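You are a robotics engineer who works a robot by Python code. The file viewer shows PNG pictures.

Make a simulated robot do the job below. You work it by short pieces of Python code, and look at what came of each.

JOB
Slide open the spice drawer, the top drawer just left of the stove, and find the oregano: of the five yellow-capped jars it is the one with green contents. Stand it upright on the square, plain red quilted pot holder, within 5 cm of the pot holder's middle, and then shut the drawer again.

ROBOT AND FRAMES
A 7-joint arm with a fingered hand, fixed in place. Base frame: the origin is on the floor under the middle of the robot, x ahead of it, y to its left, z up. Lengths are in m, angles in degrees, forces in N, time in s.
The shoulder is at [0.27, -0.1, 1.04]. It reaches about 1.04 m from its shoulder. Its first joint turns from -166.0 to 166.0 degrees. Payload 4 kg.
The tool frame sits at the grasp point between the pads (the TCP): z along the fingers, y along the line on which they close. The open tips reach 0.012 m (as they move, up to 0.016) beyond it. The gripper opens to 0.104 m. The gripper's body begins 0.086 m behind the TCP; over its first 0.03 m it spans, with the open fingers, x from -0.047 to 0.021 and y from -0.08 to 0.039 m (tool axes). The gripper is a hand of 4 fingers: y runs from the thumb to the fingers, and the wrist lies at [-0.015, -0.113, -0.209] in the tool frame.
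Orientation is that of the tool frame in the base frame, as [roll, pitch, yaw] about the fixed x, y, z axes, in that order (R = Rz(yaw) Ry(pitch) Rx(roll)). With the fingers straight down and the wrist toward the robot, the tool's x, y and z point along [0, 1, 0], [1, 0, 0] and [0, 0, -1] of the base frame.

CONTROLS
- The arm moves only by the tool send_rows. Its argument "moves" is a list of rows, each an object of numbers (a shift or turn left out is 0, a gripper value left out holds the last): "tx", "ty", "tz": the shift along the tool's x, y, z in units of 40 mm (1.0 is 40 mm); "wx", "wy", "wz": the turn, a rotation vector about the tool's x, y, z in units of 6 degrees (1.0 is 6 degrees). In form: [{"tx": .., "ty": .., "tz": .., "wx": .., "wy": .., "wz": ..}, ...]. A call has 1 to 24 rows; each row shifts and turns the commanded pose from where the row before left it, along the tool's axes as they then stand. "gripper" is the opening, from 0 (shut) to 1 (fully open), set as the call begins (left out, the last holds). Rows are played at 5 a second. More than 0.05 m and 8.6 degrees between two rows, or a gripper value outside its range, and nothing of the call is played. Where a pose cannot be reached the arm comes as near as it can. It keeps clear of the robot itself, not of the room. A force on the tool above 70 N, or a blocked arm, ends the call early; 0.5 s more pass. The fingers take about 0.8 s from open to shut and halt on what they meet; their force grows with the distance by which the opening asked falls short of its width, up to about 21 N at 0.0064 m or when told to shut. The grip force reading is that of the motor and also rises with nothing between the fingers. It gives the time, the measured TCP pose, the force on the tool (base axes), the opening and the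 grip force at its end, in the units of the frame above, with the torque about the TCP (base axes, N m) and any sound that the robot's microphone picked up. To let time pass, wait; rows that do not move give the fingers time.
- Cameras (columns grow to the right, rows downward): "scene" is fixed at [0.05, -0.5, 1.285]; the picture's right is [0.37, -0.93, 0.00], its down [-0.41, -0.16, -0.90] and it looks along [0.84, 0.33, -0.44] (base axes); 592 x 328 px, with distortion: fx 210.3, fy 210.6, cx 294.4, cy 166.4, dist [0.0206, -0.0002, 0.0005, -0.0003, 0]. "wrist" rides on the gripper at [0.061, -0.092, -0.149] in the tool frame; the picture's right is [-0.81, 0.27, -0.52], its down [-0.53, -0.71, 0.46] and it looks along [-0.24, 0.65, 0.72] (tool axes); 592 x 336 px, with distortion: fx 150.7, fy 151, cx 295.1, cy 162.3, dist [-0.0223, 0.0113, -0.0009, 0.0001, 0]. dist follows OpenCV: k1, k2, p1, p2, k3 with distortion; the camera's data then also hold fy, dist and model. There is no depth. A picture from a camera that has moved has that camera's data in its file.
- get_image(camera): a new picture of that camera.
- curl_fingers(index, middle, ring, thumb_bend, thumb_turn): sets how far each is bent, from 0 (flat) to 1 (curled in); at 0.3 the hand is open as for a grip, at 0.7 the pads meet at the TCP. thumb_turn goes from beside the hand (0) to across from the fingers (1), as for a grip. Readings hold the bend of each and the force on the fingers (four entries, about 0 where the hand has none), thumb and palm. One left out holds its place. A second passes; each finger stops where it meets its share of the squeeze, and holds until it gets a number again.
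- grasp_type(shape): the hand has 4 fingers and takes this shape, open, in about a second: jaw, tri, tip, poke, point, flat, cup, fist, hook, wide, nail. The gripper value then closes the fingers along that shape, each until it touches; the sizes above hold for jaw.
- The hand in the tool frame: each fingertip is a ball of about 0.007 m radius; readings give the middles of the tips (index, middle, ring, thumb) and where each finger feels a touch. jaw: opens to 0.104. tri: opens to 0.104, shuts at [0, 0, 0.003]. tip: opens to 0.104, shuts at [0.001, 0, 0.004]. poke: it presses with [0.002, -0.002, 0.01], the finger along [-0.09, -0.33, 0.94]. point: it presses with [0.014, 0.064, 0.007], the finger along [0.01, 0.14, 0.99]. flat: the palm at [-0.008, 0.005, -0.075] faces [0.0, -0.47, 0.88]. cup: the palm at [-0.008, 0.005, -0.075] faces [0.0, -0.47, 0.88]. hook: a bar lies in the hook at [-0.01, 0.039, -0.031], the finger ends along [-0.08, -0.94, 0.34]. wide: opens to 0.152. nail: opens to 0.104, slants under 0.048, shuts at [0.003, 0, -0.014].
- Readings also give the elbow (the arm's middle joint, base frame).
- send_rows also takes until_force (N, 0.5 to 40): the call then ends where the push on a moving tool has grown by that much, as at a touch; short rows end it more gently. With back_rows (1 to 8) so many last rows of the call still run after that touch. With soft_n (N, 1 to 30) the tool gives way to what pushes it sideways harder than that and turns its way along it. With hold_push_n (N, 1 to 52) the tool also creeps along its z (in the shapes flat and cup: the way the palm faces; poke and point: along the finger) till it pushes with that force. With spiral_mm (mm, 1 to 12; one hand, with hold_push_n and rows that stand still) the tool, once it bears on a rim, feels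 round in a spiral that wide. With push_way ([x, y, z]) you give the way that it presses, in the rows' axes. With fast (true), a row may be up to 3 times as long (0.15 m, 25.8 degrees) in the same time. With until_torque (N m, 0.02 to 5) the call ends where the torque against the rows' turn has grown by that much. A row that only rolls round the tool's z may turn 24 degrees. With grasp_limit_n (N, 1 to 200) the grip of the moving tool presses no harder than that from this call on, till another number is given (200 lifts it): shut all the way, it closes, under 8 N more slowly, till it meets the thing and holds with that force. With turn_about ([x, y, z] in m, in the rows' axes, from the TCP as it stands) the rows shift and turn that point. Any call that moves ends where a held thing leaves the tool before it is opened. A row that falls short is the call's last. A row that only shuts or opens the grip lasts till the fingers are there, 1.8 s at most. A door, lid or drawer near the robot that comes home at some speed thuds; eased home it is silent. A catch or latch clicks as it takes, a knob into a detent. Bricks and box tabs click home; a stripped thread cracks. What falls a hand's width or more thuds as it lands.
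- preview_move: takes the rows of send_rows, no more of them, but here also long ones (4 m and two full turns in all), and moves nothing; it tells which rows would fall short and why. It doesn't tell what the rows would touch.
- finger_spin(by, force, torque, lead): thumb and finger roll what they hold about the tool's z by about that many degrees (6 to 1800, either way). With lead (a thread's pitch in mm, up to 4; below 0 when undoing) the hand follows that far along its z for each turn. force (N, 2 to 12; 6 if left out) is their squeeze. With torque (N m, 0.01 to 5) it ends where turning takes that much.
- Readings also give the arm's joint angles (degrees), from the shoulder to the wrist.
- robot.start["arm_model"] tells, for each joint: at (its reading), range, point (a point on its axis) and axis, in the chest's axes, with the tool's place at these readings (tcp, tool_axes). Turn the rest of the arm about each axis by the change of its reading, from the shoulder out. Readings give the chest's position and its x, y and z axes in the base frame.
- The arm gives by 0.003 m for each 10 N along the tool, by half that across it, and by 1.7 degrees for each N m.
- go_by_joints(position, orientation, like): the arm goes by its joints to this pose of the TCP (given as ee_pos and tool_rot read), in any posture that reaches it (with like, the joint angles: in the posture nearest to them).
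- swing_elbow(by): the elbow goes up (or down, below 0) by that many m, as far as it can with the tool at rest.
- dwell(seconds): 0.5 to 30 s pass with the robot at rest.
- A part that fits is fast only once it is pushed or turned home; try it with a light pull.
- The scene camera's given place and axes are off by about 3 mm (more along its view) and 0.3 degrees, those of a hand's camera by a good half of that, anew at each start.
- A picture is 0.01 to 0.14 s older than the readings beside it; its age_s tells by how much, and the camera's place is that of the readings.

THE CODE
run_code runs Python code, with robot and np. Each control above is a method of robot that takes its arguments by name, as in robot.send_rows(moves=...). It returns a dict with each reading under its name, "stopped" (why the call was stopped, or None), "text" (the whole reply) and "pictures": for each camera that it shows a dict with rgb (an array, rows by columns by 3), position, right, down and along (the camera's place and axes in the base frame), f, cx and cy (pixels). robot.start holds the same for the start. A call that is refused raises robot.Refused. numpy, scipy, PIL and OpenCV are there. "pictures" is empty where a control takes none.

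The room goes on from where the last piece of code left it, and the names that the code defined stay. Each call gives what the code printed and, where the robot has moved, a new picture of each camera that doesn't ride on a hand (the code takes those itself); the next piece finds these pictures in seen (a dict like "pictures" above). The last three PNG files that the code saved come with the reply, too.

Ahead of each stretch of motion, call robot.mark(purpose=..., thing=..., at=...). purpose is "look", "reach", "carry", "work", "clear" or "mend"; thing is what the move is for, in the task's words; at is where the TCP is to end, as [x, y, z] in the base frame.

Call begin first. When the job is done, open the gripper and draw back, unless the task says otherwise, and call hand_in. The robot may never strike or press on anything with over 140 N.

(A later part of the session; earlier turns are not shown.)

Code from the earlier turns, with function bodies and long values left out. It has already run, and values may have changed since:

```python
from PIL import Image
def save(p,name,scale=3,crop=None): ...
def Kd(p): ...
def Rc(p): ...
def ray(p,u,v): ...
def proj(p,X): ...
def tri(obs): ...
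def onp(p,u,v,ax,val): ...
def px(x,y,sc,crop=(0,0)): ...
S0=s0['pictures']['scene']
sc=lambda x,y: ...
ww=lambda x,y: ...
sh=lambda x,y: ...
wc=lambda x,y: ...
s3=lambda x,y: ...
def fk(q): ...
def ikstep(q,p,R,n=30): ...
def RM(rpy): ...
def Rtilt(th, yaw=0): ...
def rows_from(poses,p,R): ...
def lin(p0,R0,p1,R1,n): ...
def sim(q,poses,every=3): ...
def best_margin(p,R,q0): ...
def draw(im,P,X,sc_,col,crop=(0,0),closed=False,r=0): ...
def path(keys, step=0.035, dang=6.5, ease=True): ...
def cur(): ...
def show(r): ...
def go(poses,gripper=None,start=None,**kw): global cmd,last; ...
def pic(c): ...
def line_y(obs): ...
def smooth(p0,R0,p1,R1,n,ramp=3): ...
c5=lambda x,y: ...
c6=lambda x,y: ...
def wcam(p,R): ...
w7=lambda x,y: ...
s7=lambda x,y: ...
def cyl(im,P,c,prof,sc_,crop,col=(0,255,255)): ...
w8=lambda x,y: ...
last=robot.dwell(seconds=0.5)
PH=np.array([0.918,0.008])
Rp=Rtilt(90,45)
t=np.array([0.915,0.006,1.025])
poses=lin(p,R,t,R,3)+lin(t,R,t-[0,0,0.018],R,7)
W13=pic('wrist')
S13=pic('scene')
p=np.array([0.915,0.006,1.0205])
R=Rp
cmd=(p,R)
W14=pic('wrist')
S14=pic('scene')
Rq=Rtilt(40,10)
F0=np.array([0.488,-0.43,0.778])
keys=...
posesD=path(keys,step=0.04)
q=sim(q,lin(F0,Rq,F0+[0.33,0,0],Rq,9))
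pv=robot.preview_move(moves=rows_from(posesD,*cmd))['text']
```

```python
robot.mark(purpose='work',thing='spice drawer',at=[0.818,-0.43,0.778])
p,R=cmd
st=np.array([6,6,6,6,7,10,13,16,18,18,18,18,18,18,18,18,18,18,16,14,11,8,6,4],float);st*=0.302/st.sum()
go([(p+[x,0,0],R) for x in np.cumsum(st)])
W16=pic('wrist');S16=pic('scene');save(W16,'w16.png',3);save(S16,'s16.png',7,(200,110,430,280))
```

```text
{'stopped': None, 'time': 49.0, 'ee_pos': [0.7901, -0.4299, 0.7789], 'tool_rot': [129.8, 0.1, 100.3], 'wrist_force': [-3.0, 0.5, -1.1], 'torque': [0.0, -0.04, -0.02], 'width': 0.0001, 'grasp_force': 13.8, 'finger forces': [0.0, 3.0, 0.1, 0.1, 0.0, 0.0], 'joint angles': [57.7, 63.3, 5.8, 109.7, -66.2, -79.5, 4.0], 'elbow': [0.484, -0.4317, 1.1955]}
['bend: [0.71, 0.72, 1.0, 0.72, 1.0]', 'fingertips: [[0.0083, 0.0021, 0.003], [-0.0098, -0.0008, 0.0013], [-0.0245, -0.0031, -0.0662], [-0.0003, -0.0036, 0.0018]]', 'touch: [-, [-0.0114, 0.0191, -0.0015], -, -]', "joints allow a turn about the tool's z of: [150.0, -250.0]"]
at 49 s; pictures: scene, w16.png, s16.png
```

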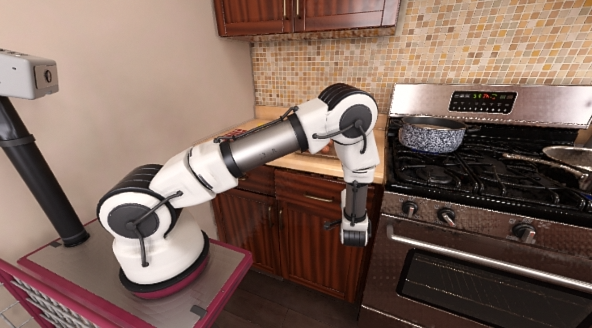

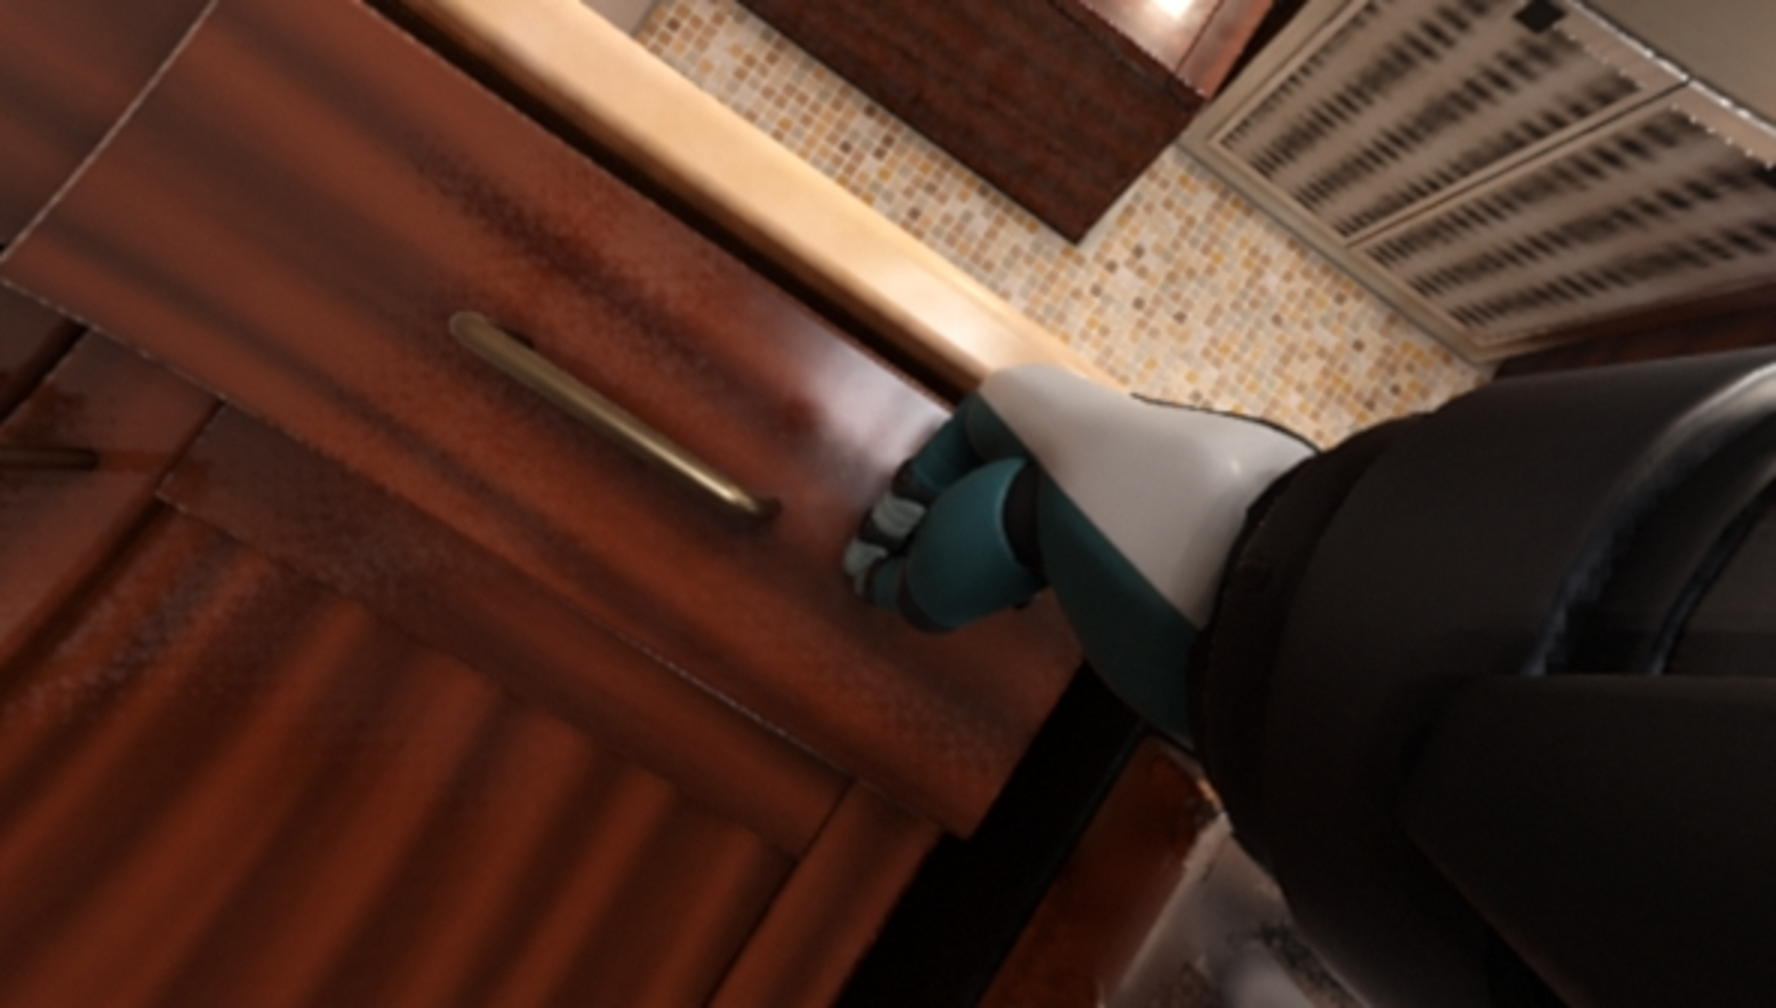

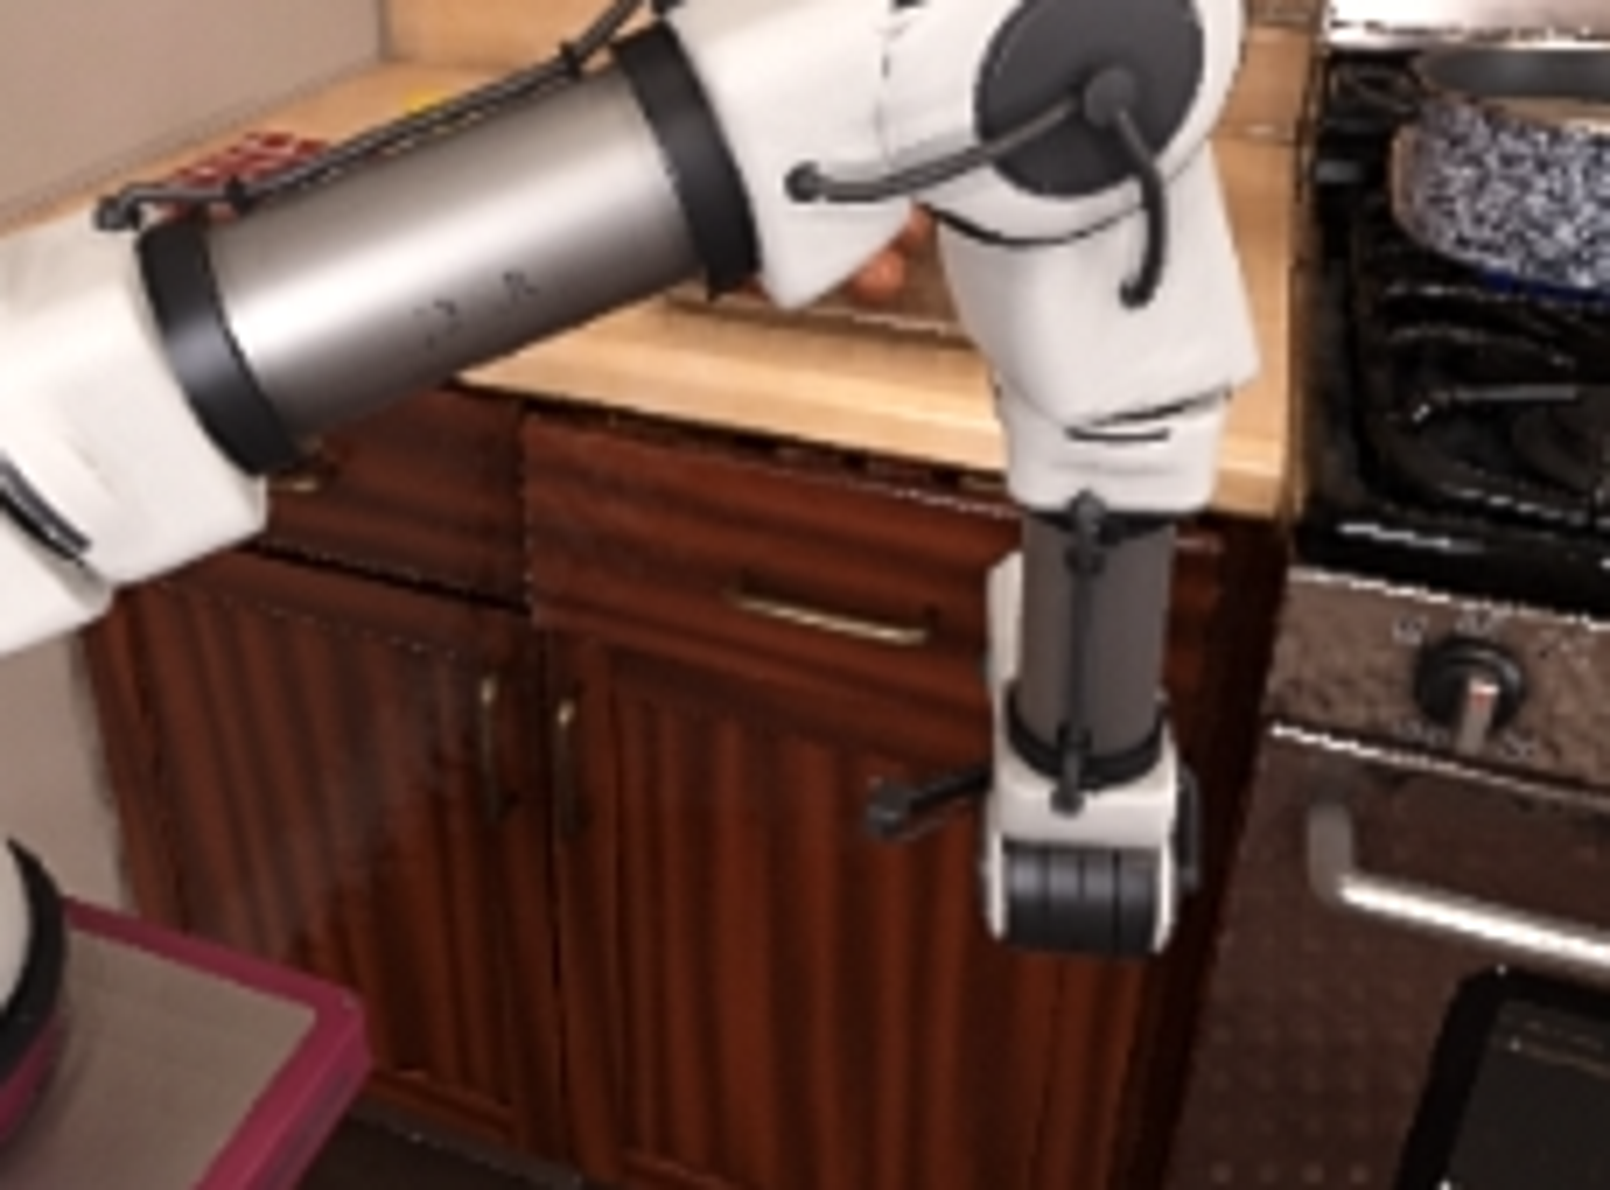

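```python
p,R=cmd
go(lin(p,R,p+[0.045,0,0],R,12),until_force=8)
W17=pic('wrist');S17=pic('scene');save(W17,'w17.png',3);save(S17,'s17.png',7,(200,110,430,280))
```

```text
{'stopped': "stopped in row 10: the force on the tool changed by as much as was asked; the commanded pose now lies on the row's line, as far along as the tool got", 'time': 51.5, 'ee_pos': [0.8154, -0.431, 0.7797], 'tool_rot': [129.7, 0.1, 100.3], 'wrist_force': [-3.7, 0.3, 0.2], 'torque': [-0.04, -0.05, -0.02], 'width': 0.0001, 'grasp_force': 14.6, 'finger forces': [0.1, 3.6, 0.0, 0.0, 0.0, 0.2], 'joint angles': [56.1, 63.9, 6.9, 106.8, -64.5, -77.6, 5.4], 'elbow': [0.4947, -0.4288, 1.1906]}
['bend: [0.71, 0.73, 1.0, 0.73, 1.0]', 'fingertips: [[0.0078, 0.0023, 0.0044], [-0.0096, -0.0018, 0.001], [-0.0245, -0.0031, -0.0662], [0.0015, -0.0023, 0.0006]]', 'touch: [-, [-0.0111, 0.0174, -0.0013], -, -]', "joints allow a turn about the tool's z of: [150.0, -250.0]", 'heard: thud', "stopped in row 10: the force on the tool changed by as much as was asked; the commanded pose now lies on the row's line, as far along as the tool got"]
at 51 s; pictures: scene, w17.png, s17.png
```

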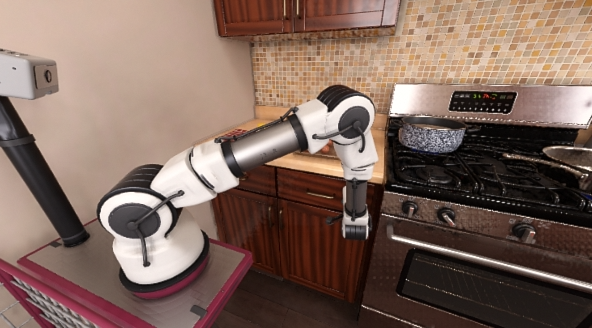

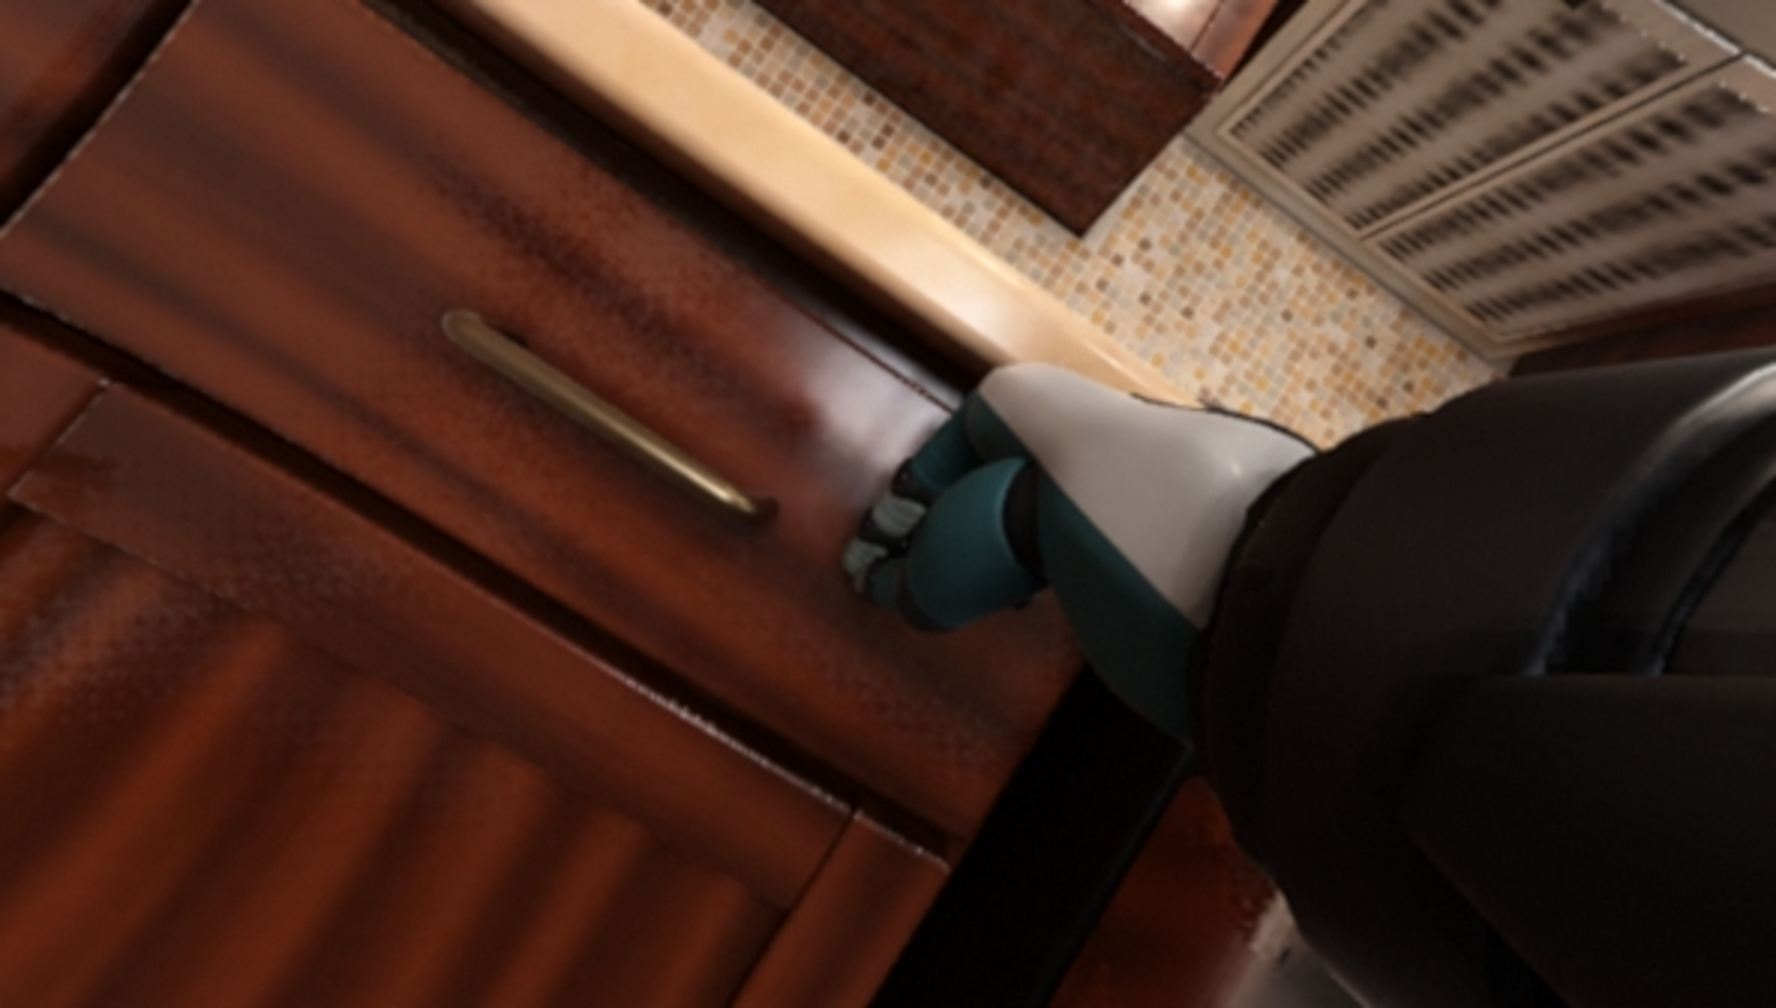

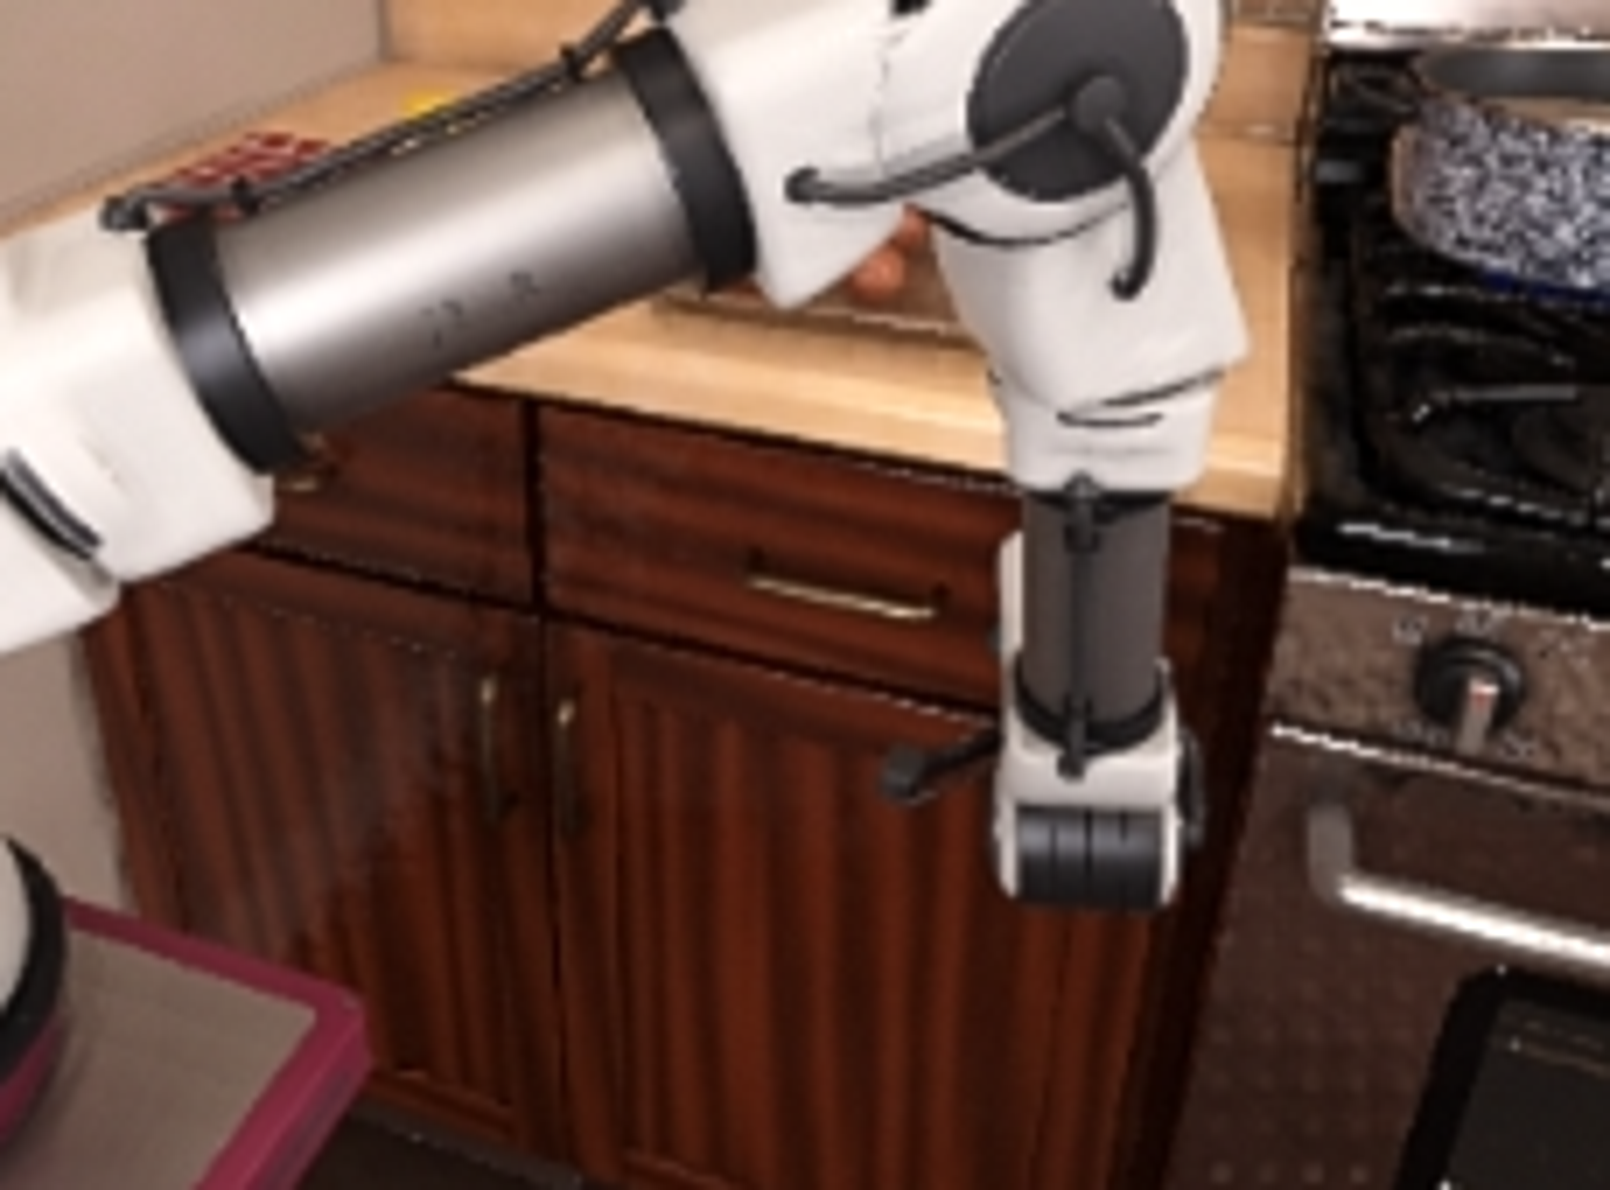

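```python
p=np.array(last['ee_pos']);R=Rq;cmd=(p,R)
E=np.array([0.67,-0.42,0.94])
robot.mark(purpose='clear',thing='spice drawer',at=E.tolist())
go([(p+[-0.012,0,0.002],R),(p+[-0.04,0,0.01],R),(p+[-0.07,0,0.024],R),(p+[-0.092,0,0.042],R)])
poses=path([cmd,(np.array([0.69,-0.427,0.875]),Rtilt(48,10)),(E,Rtilt(58,10))],step=0.035)
pv=robot.preview_move(moves=rows_from(poses,*cmd))['text'];print(pv)
if pv.startswith('every row'): go(poses,gripper=1.0)
W18=pic('wrist');S18=pic('scene');save(W18,'w18.png',3);save(S18,'s18.png',7,(180,100,410,250))
A=S0['rgb'][165:215,270:345];B=S18['rgb'][165:215,270:345]
Image.fromarray(np.hstack([A,B])).resize((150*10,500),Image.BICUBIC).save('cmp.png')
```

```text
{'stopped': None, 'time': 52.7, 'ee_pos': [0.7239, -0.4303, 0.8216], 'tool_rot': [129.9, 0.2, 100.2], 'wrist_force': [0.0, -0.1, -0.3], 'torque': [-0.01, 0.01, 0.0], 'width': 0.0001, 'grasp_force': 13.9, 'finger forces': [0.0, 0.1, 0.0, 0.1, 0.1, 0.0], 'joint angles': [62.3, 56.2, 3.1, 119.1, -71.2, -83.2, 3.3], 'elbow': [0.4456, -0.4315, 1.2399]}
['bend: [0.71, 0.73, 1.0, 0.73, 1.0]', 'fingertips: [[0.0078, 0.0023, 0.0044], [-0.0096, -0.0018, 0.001], [-0.0245, -0.0031, -0.0662], [0.0015, -0.0023, 0.0006]]', "joints allow a turn about the tool's z of: [330.0, -250.0]"]
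every row is in reach
fingertips at the last pose, as now bent (base frame): [[0.675, -0.411, 0.937], [0.672, -0.43, 0.937], [0.638, -0.451, 0.993], [0.669, -0.419, 0.936]]
{'stopped': None, 'time': 54.4, 'ee_pos': [0.6725, -0.4202, 0.9419], 'tool_rot': [148.0, 0.1, 100.3], 'wrist_force': [-0.7, -0.3, -0.3], 'torque': [0.0, 0.02, 0.01], 'width': 0.098, 'grasp_force': 0.0, 'finger forces': [0.0, 0.0, 0.0, 0.0, 0.1, 0.0], 'joint angles': [58.8, 28.8, -3.3, 128.8, -81.0, -65.3, 23.9], 'elbow': [0.3896, -0.3066, 1.3927]}
['bend: [0.31, 0.3, 0.95, 0.34, 0.97]', 'fingertips: [[0.0094, 0.0572, 0.0044], [-0.0078, 0.059, 0.004], [-0.025, -0.0066, -0.0554], [0.0003, -0.0604, 0.0018]]', "joints allow a turn about the tool's z of: [110.0, -260.0]"]
at 55 s; pictures: scene, w18.png, s18.png, cmp.png
```

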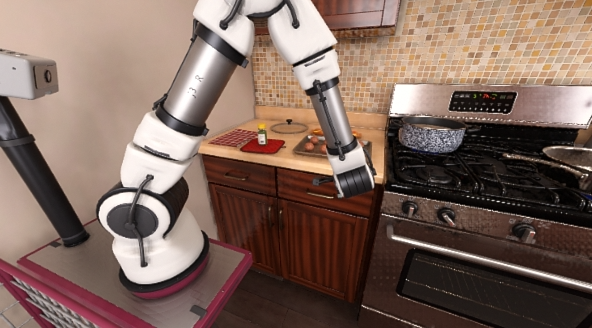

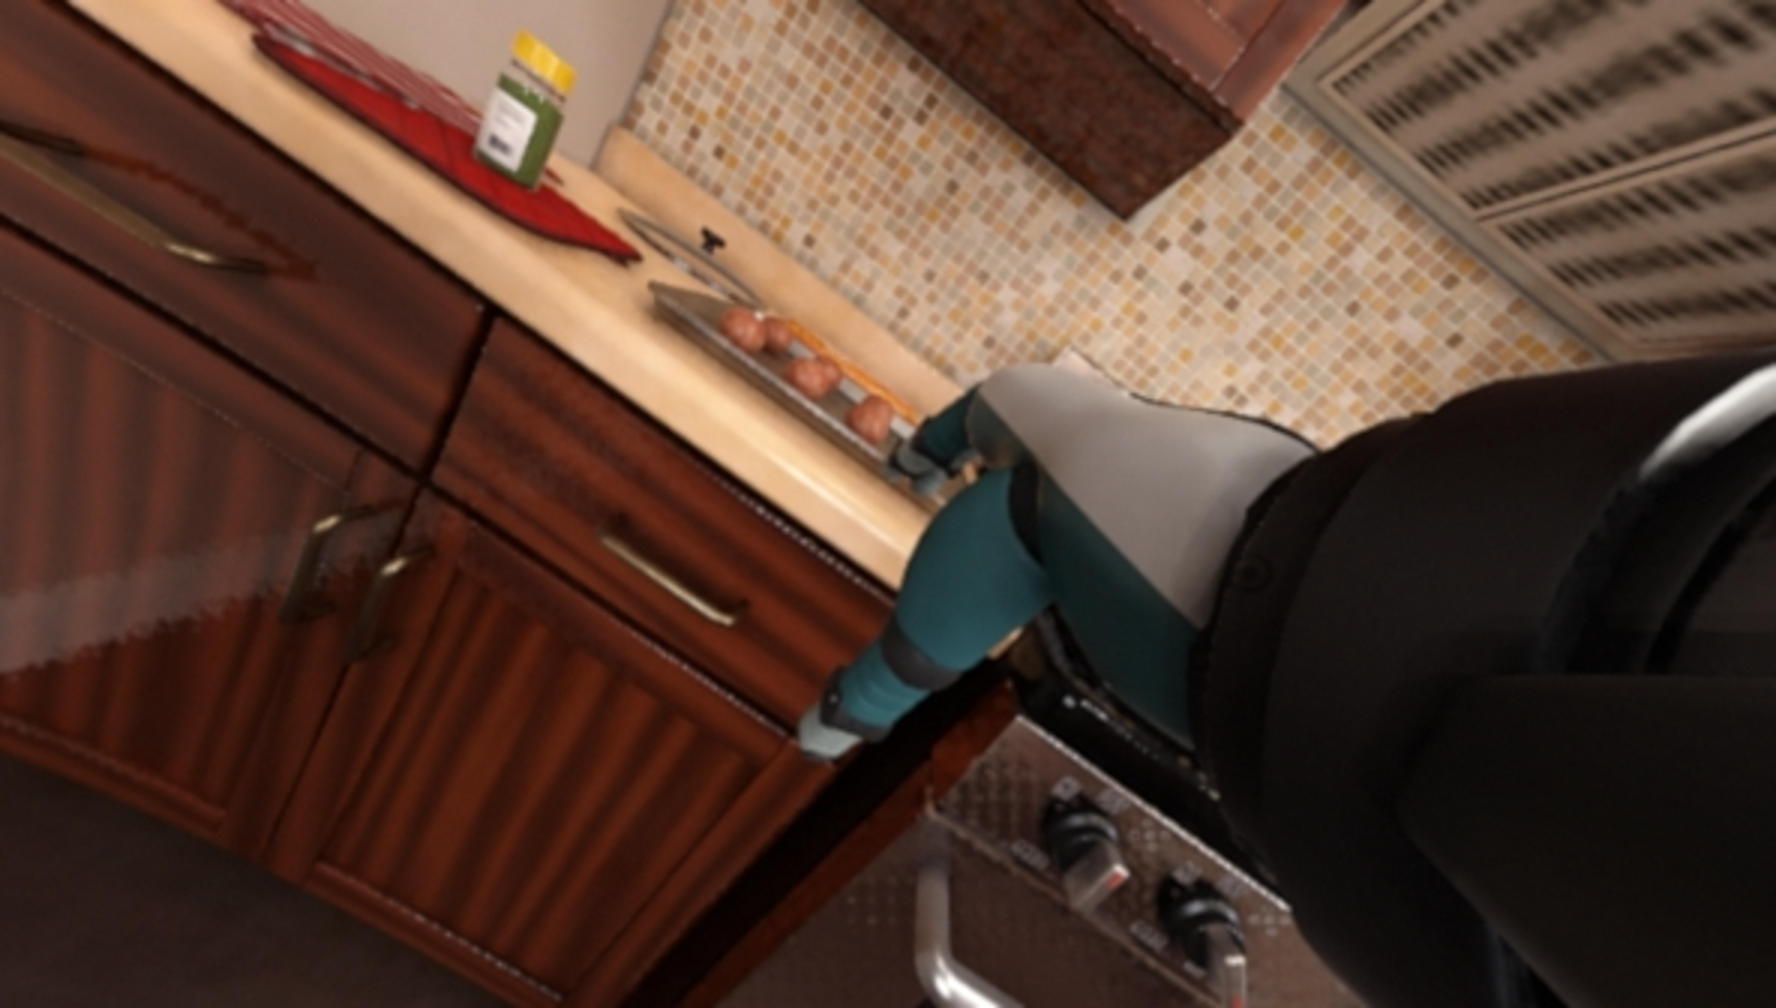

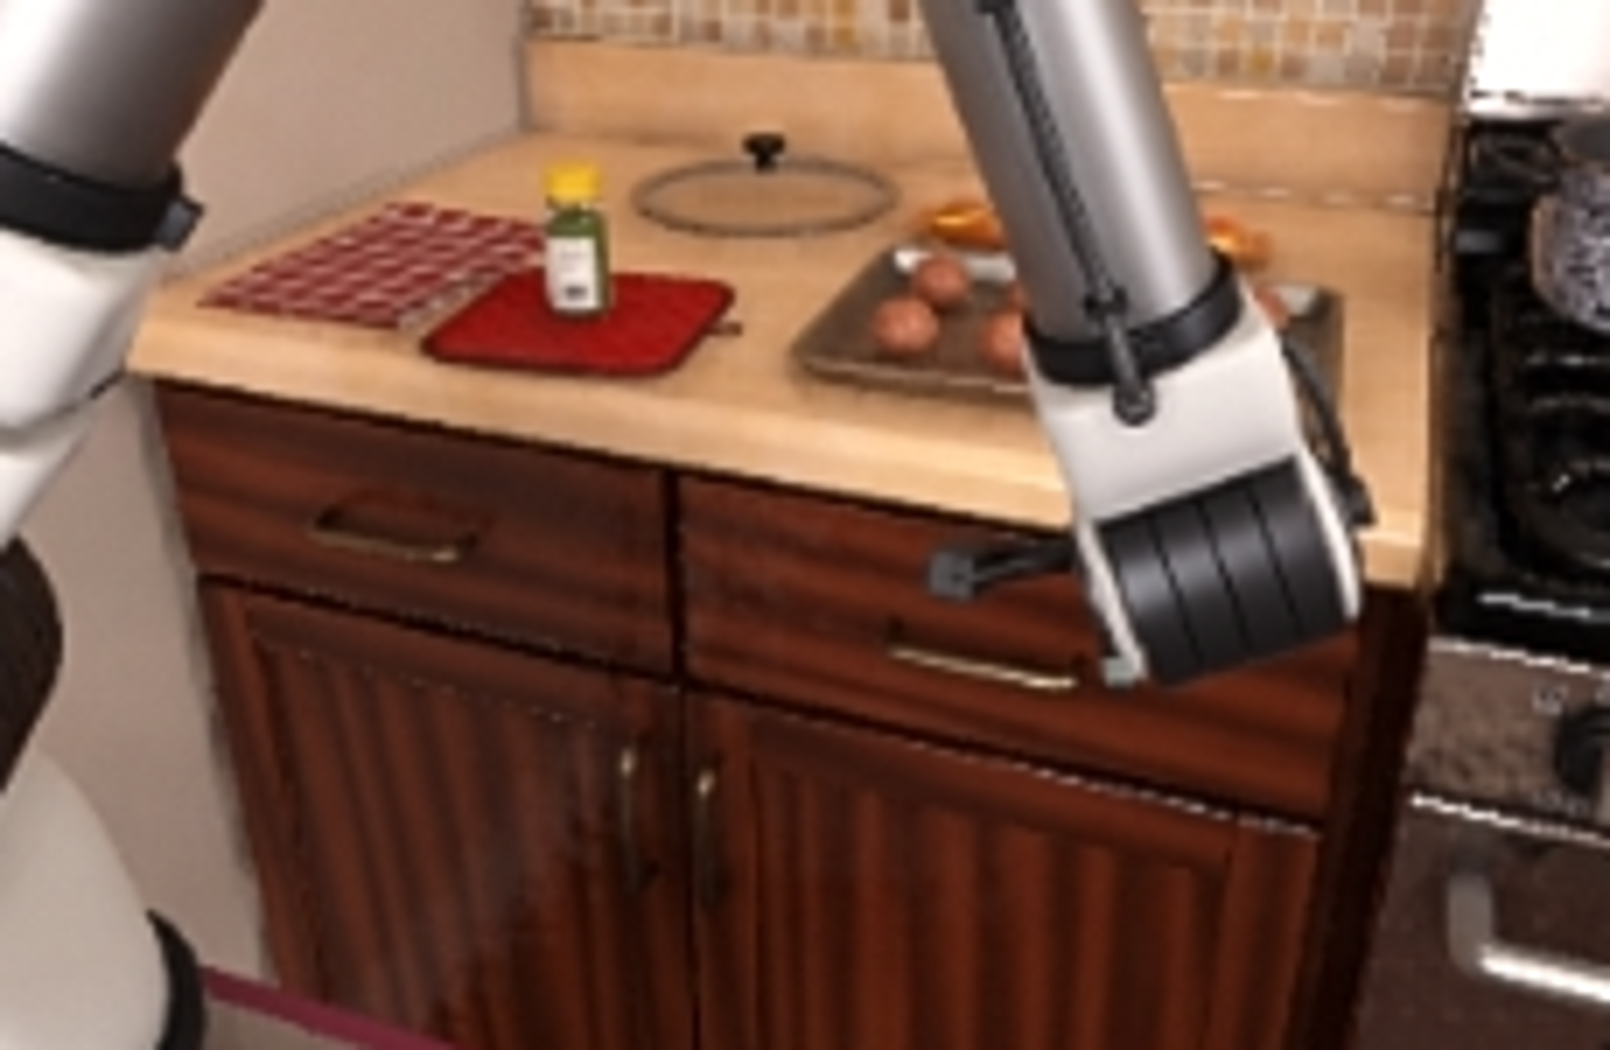

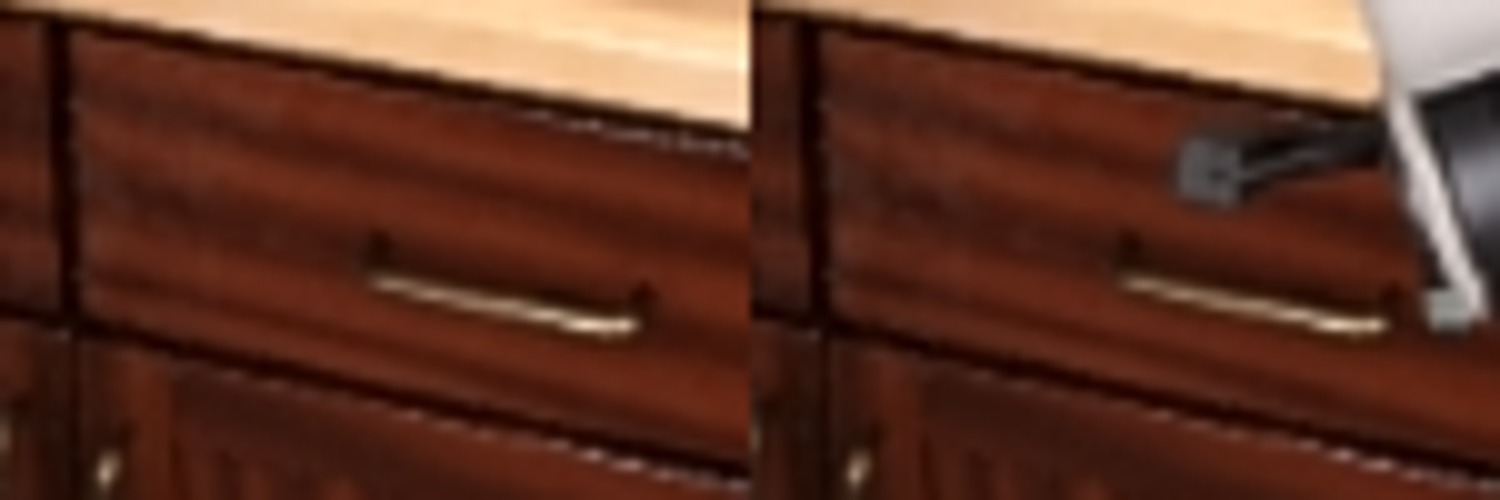

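```python
X,res=tri([(S18,*sc(573,171)),(W18,*s3(549,52)),(W14,*s3(843,591))]);print(X,res,'off',np.linalg.norm(X[:2]-[0.914,0.006]),np.linalg.norm(X[:2]-PH))
```

```text
[0.9153 0.0105 1.0276] [0.0017, 0.0012, 0.0011] off 0.0046925639785028415 0.0036526635667915412
at 55 s; pictures: none, as the robot has not moved
```

Request:
hand_in()

```text
Handed in.
```

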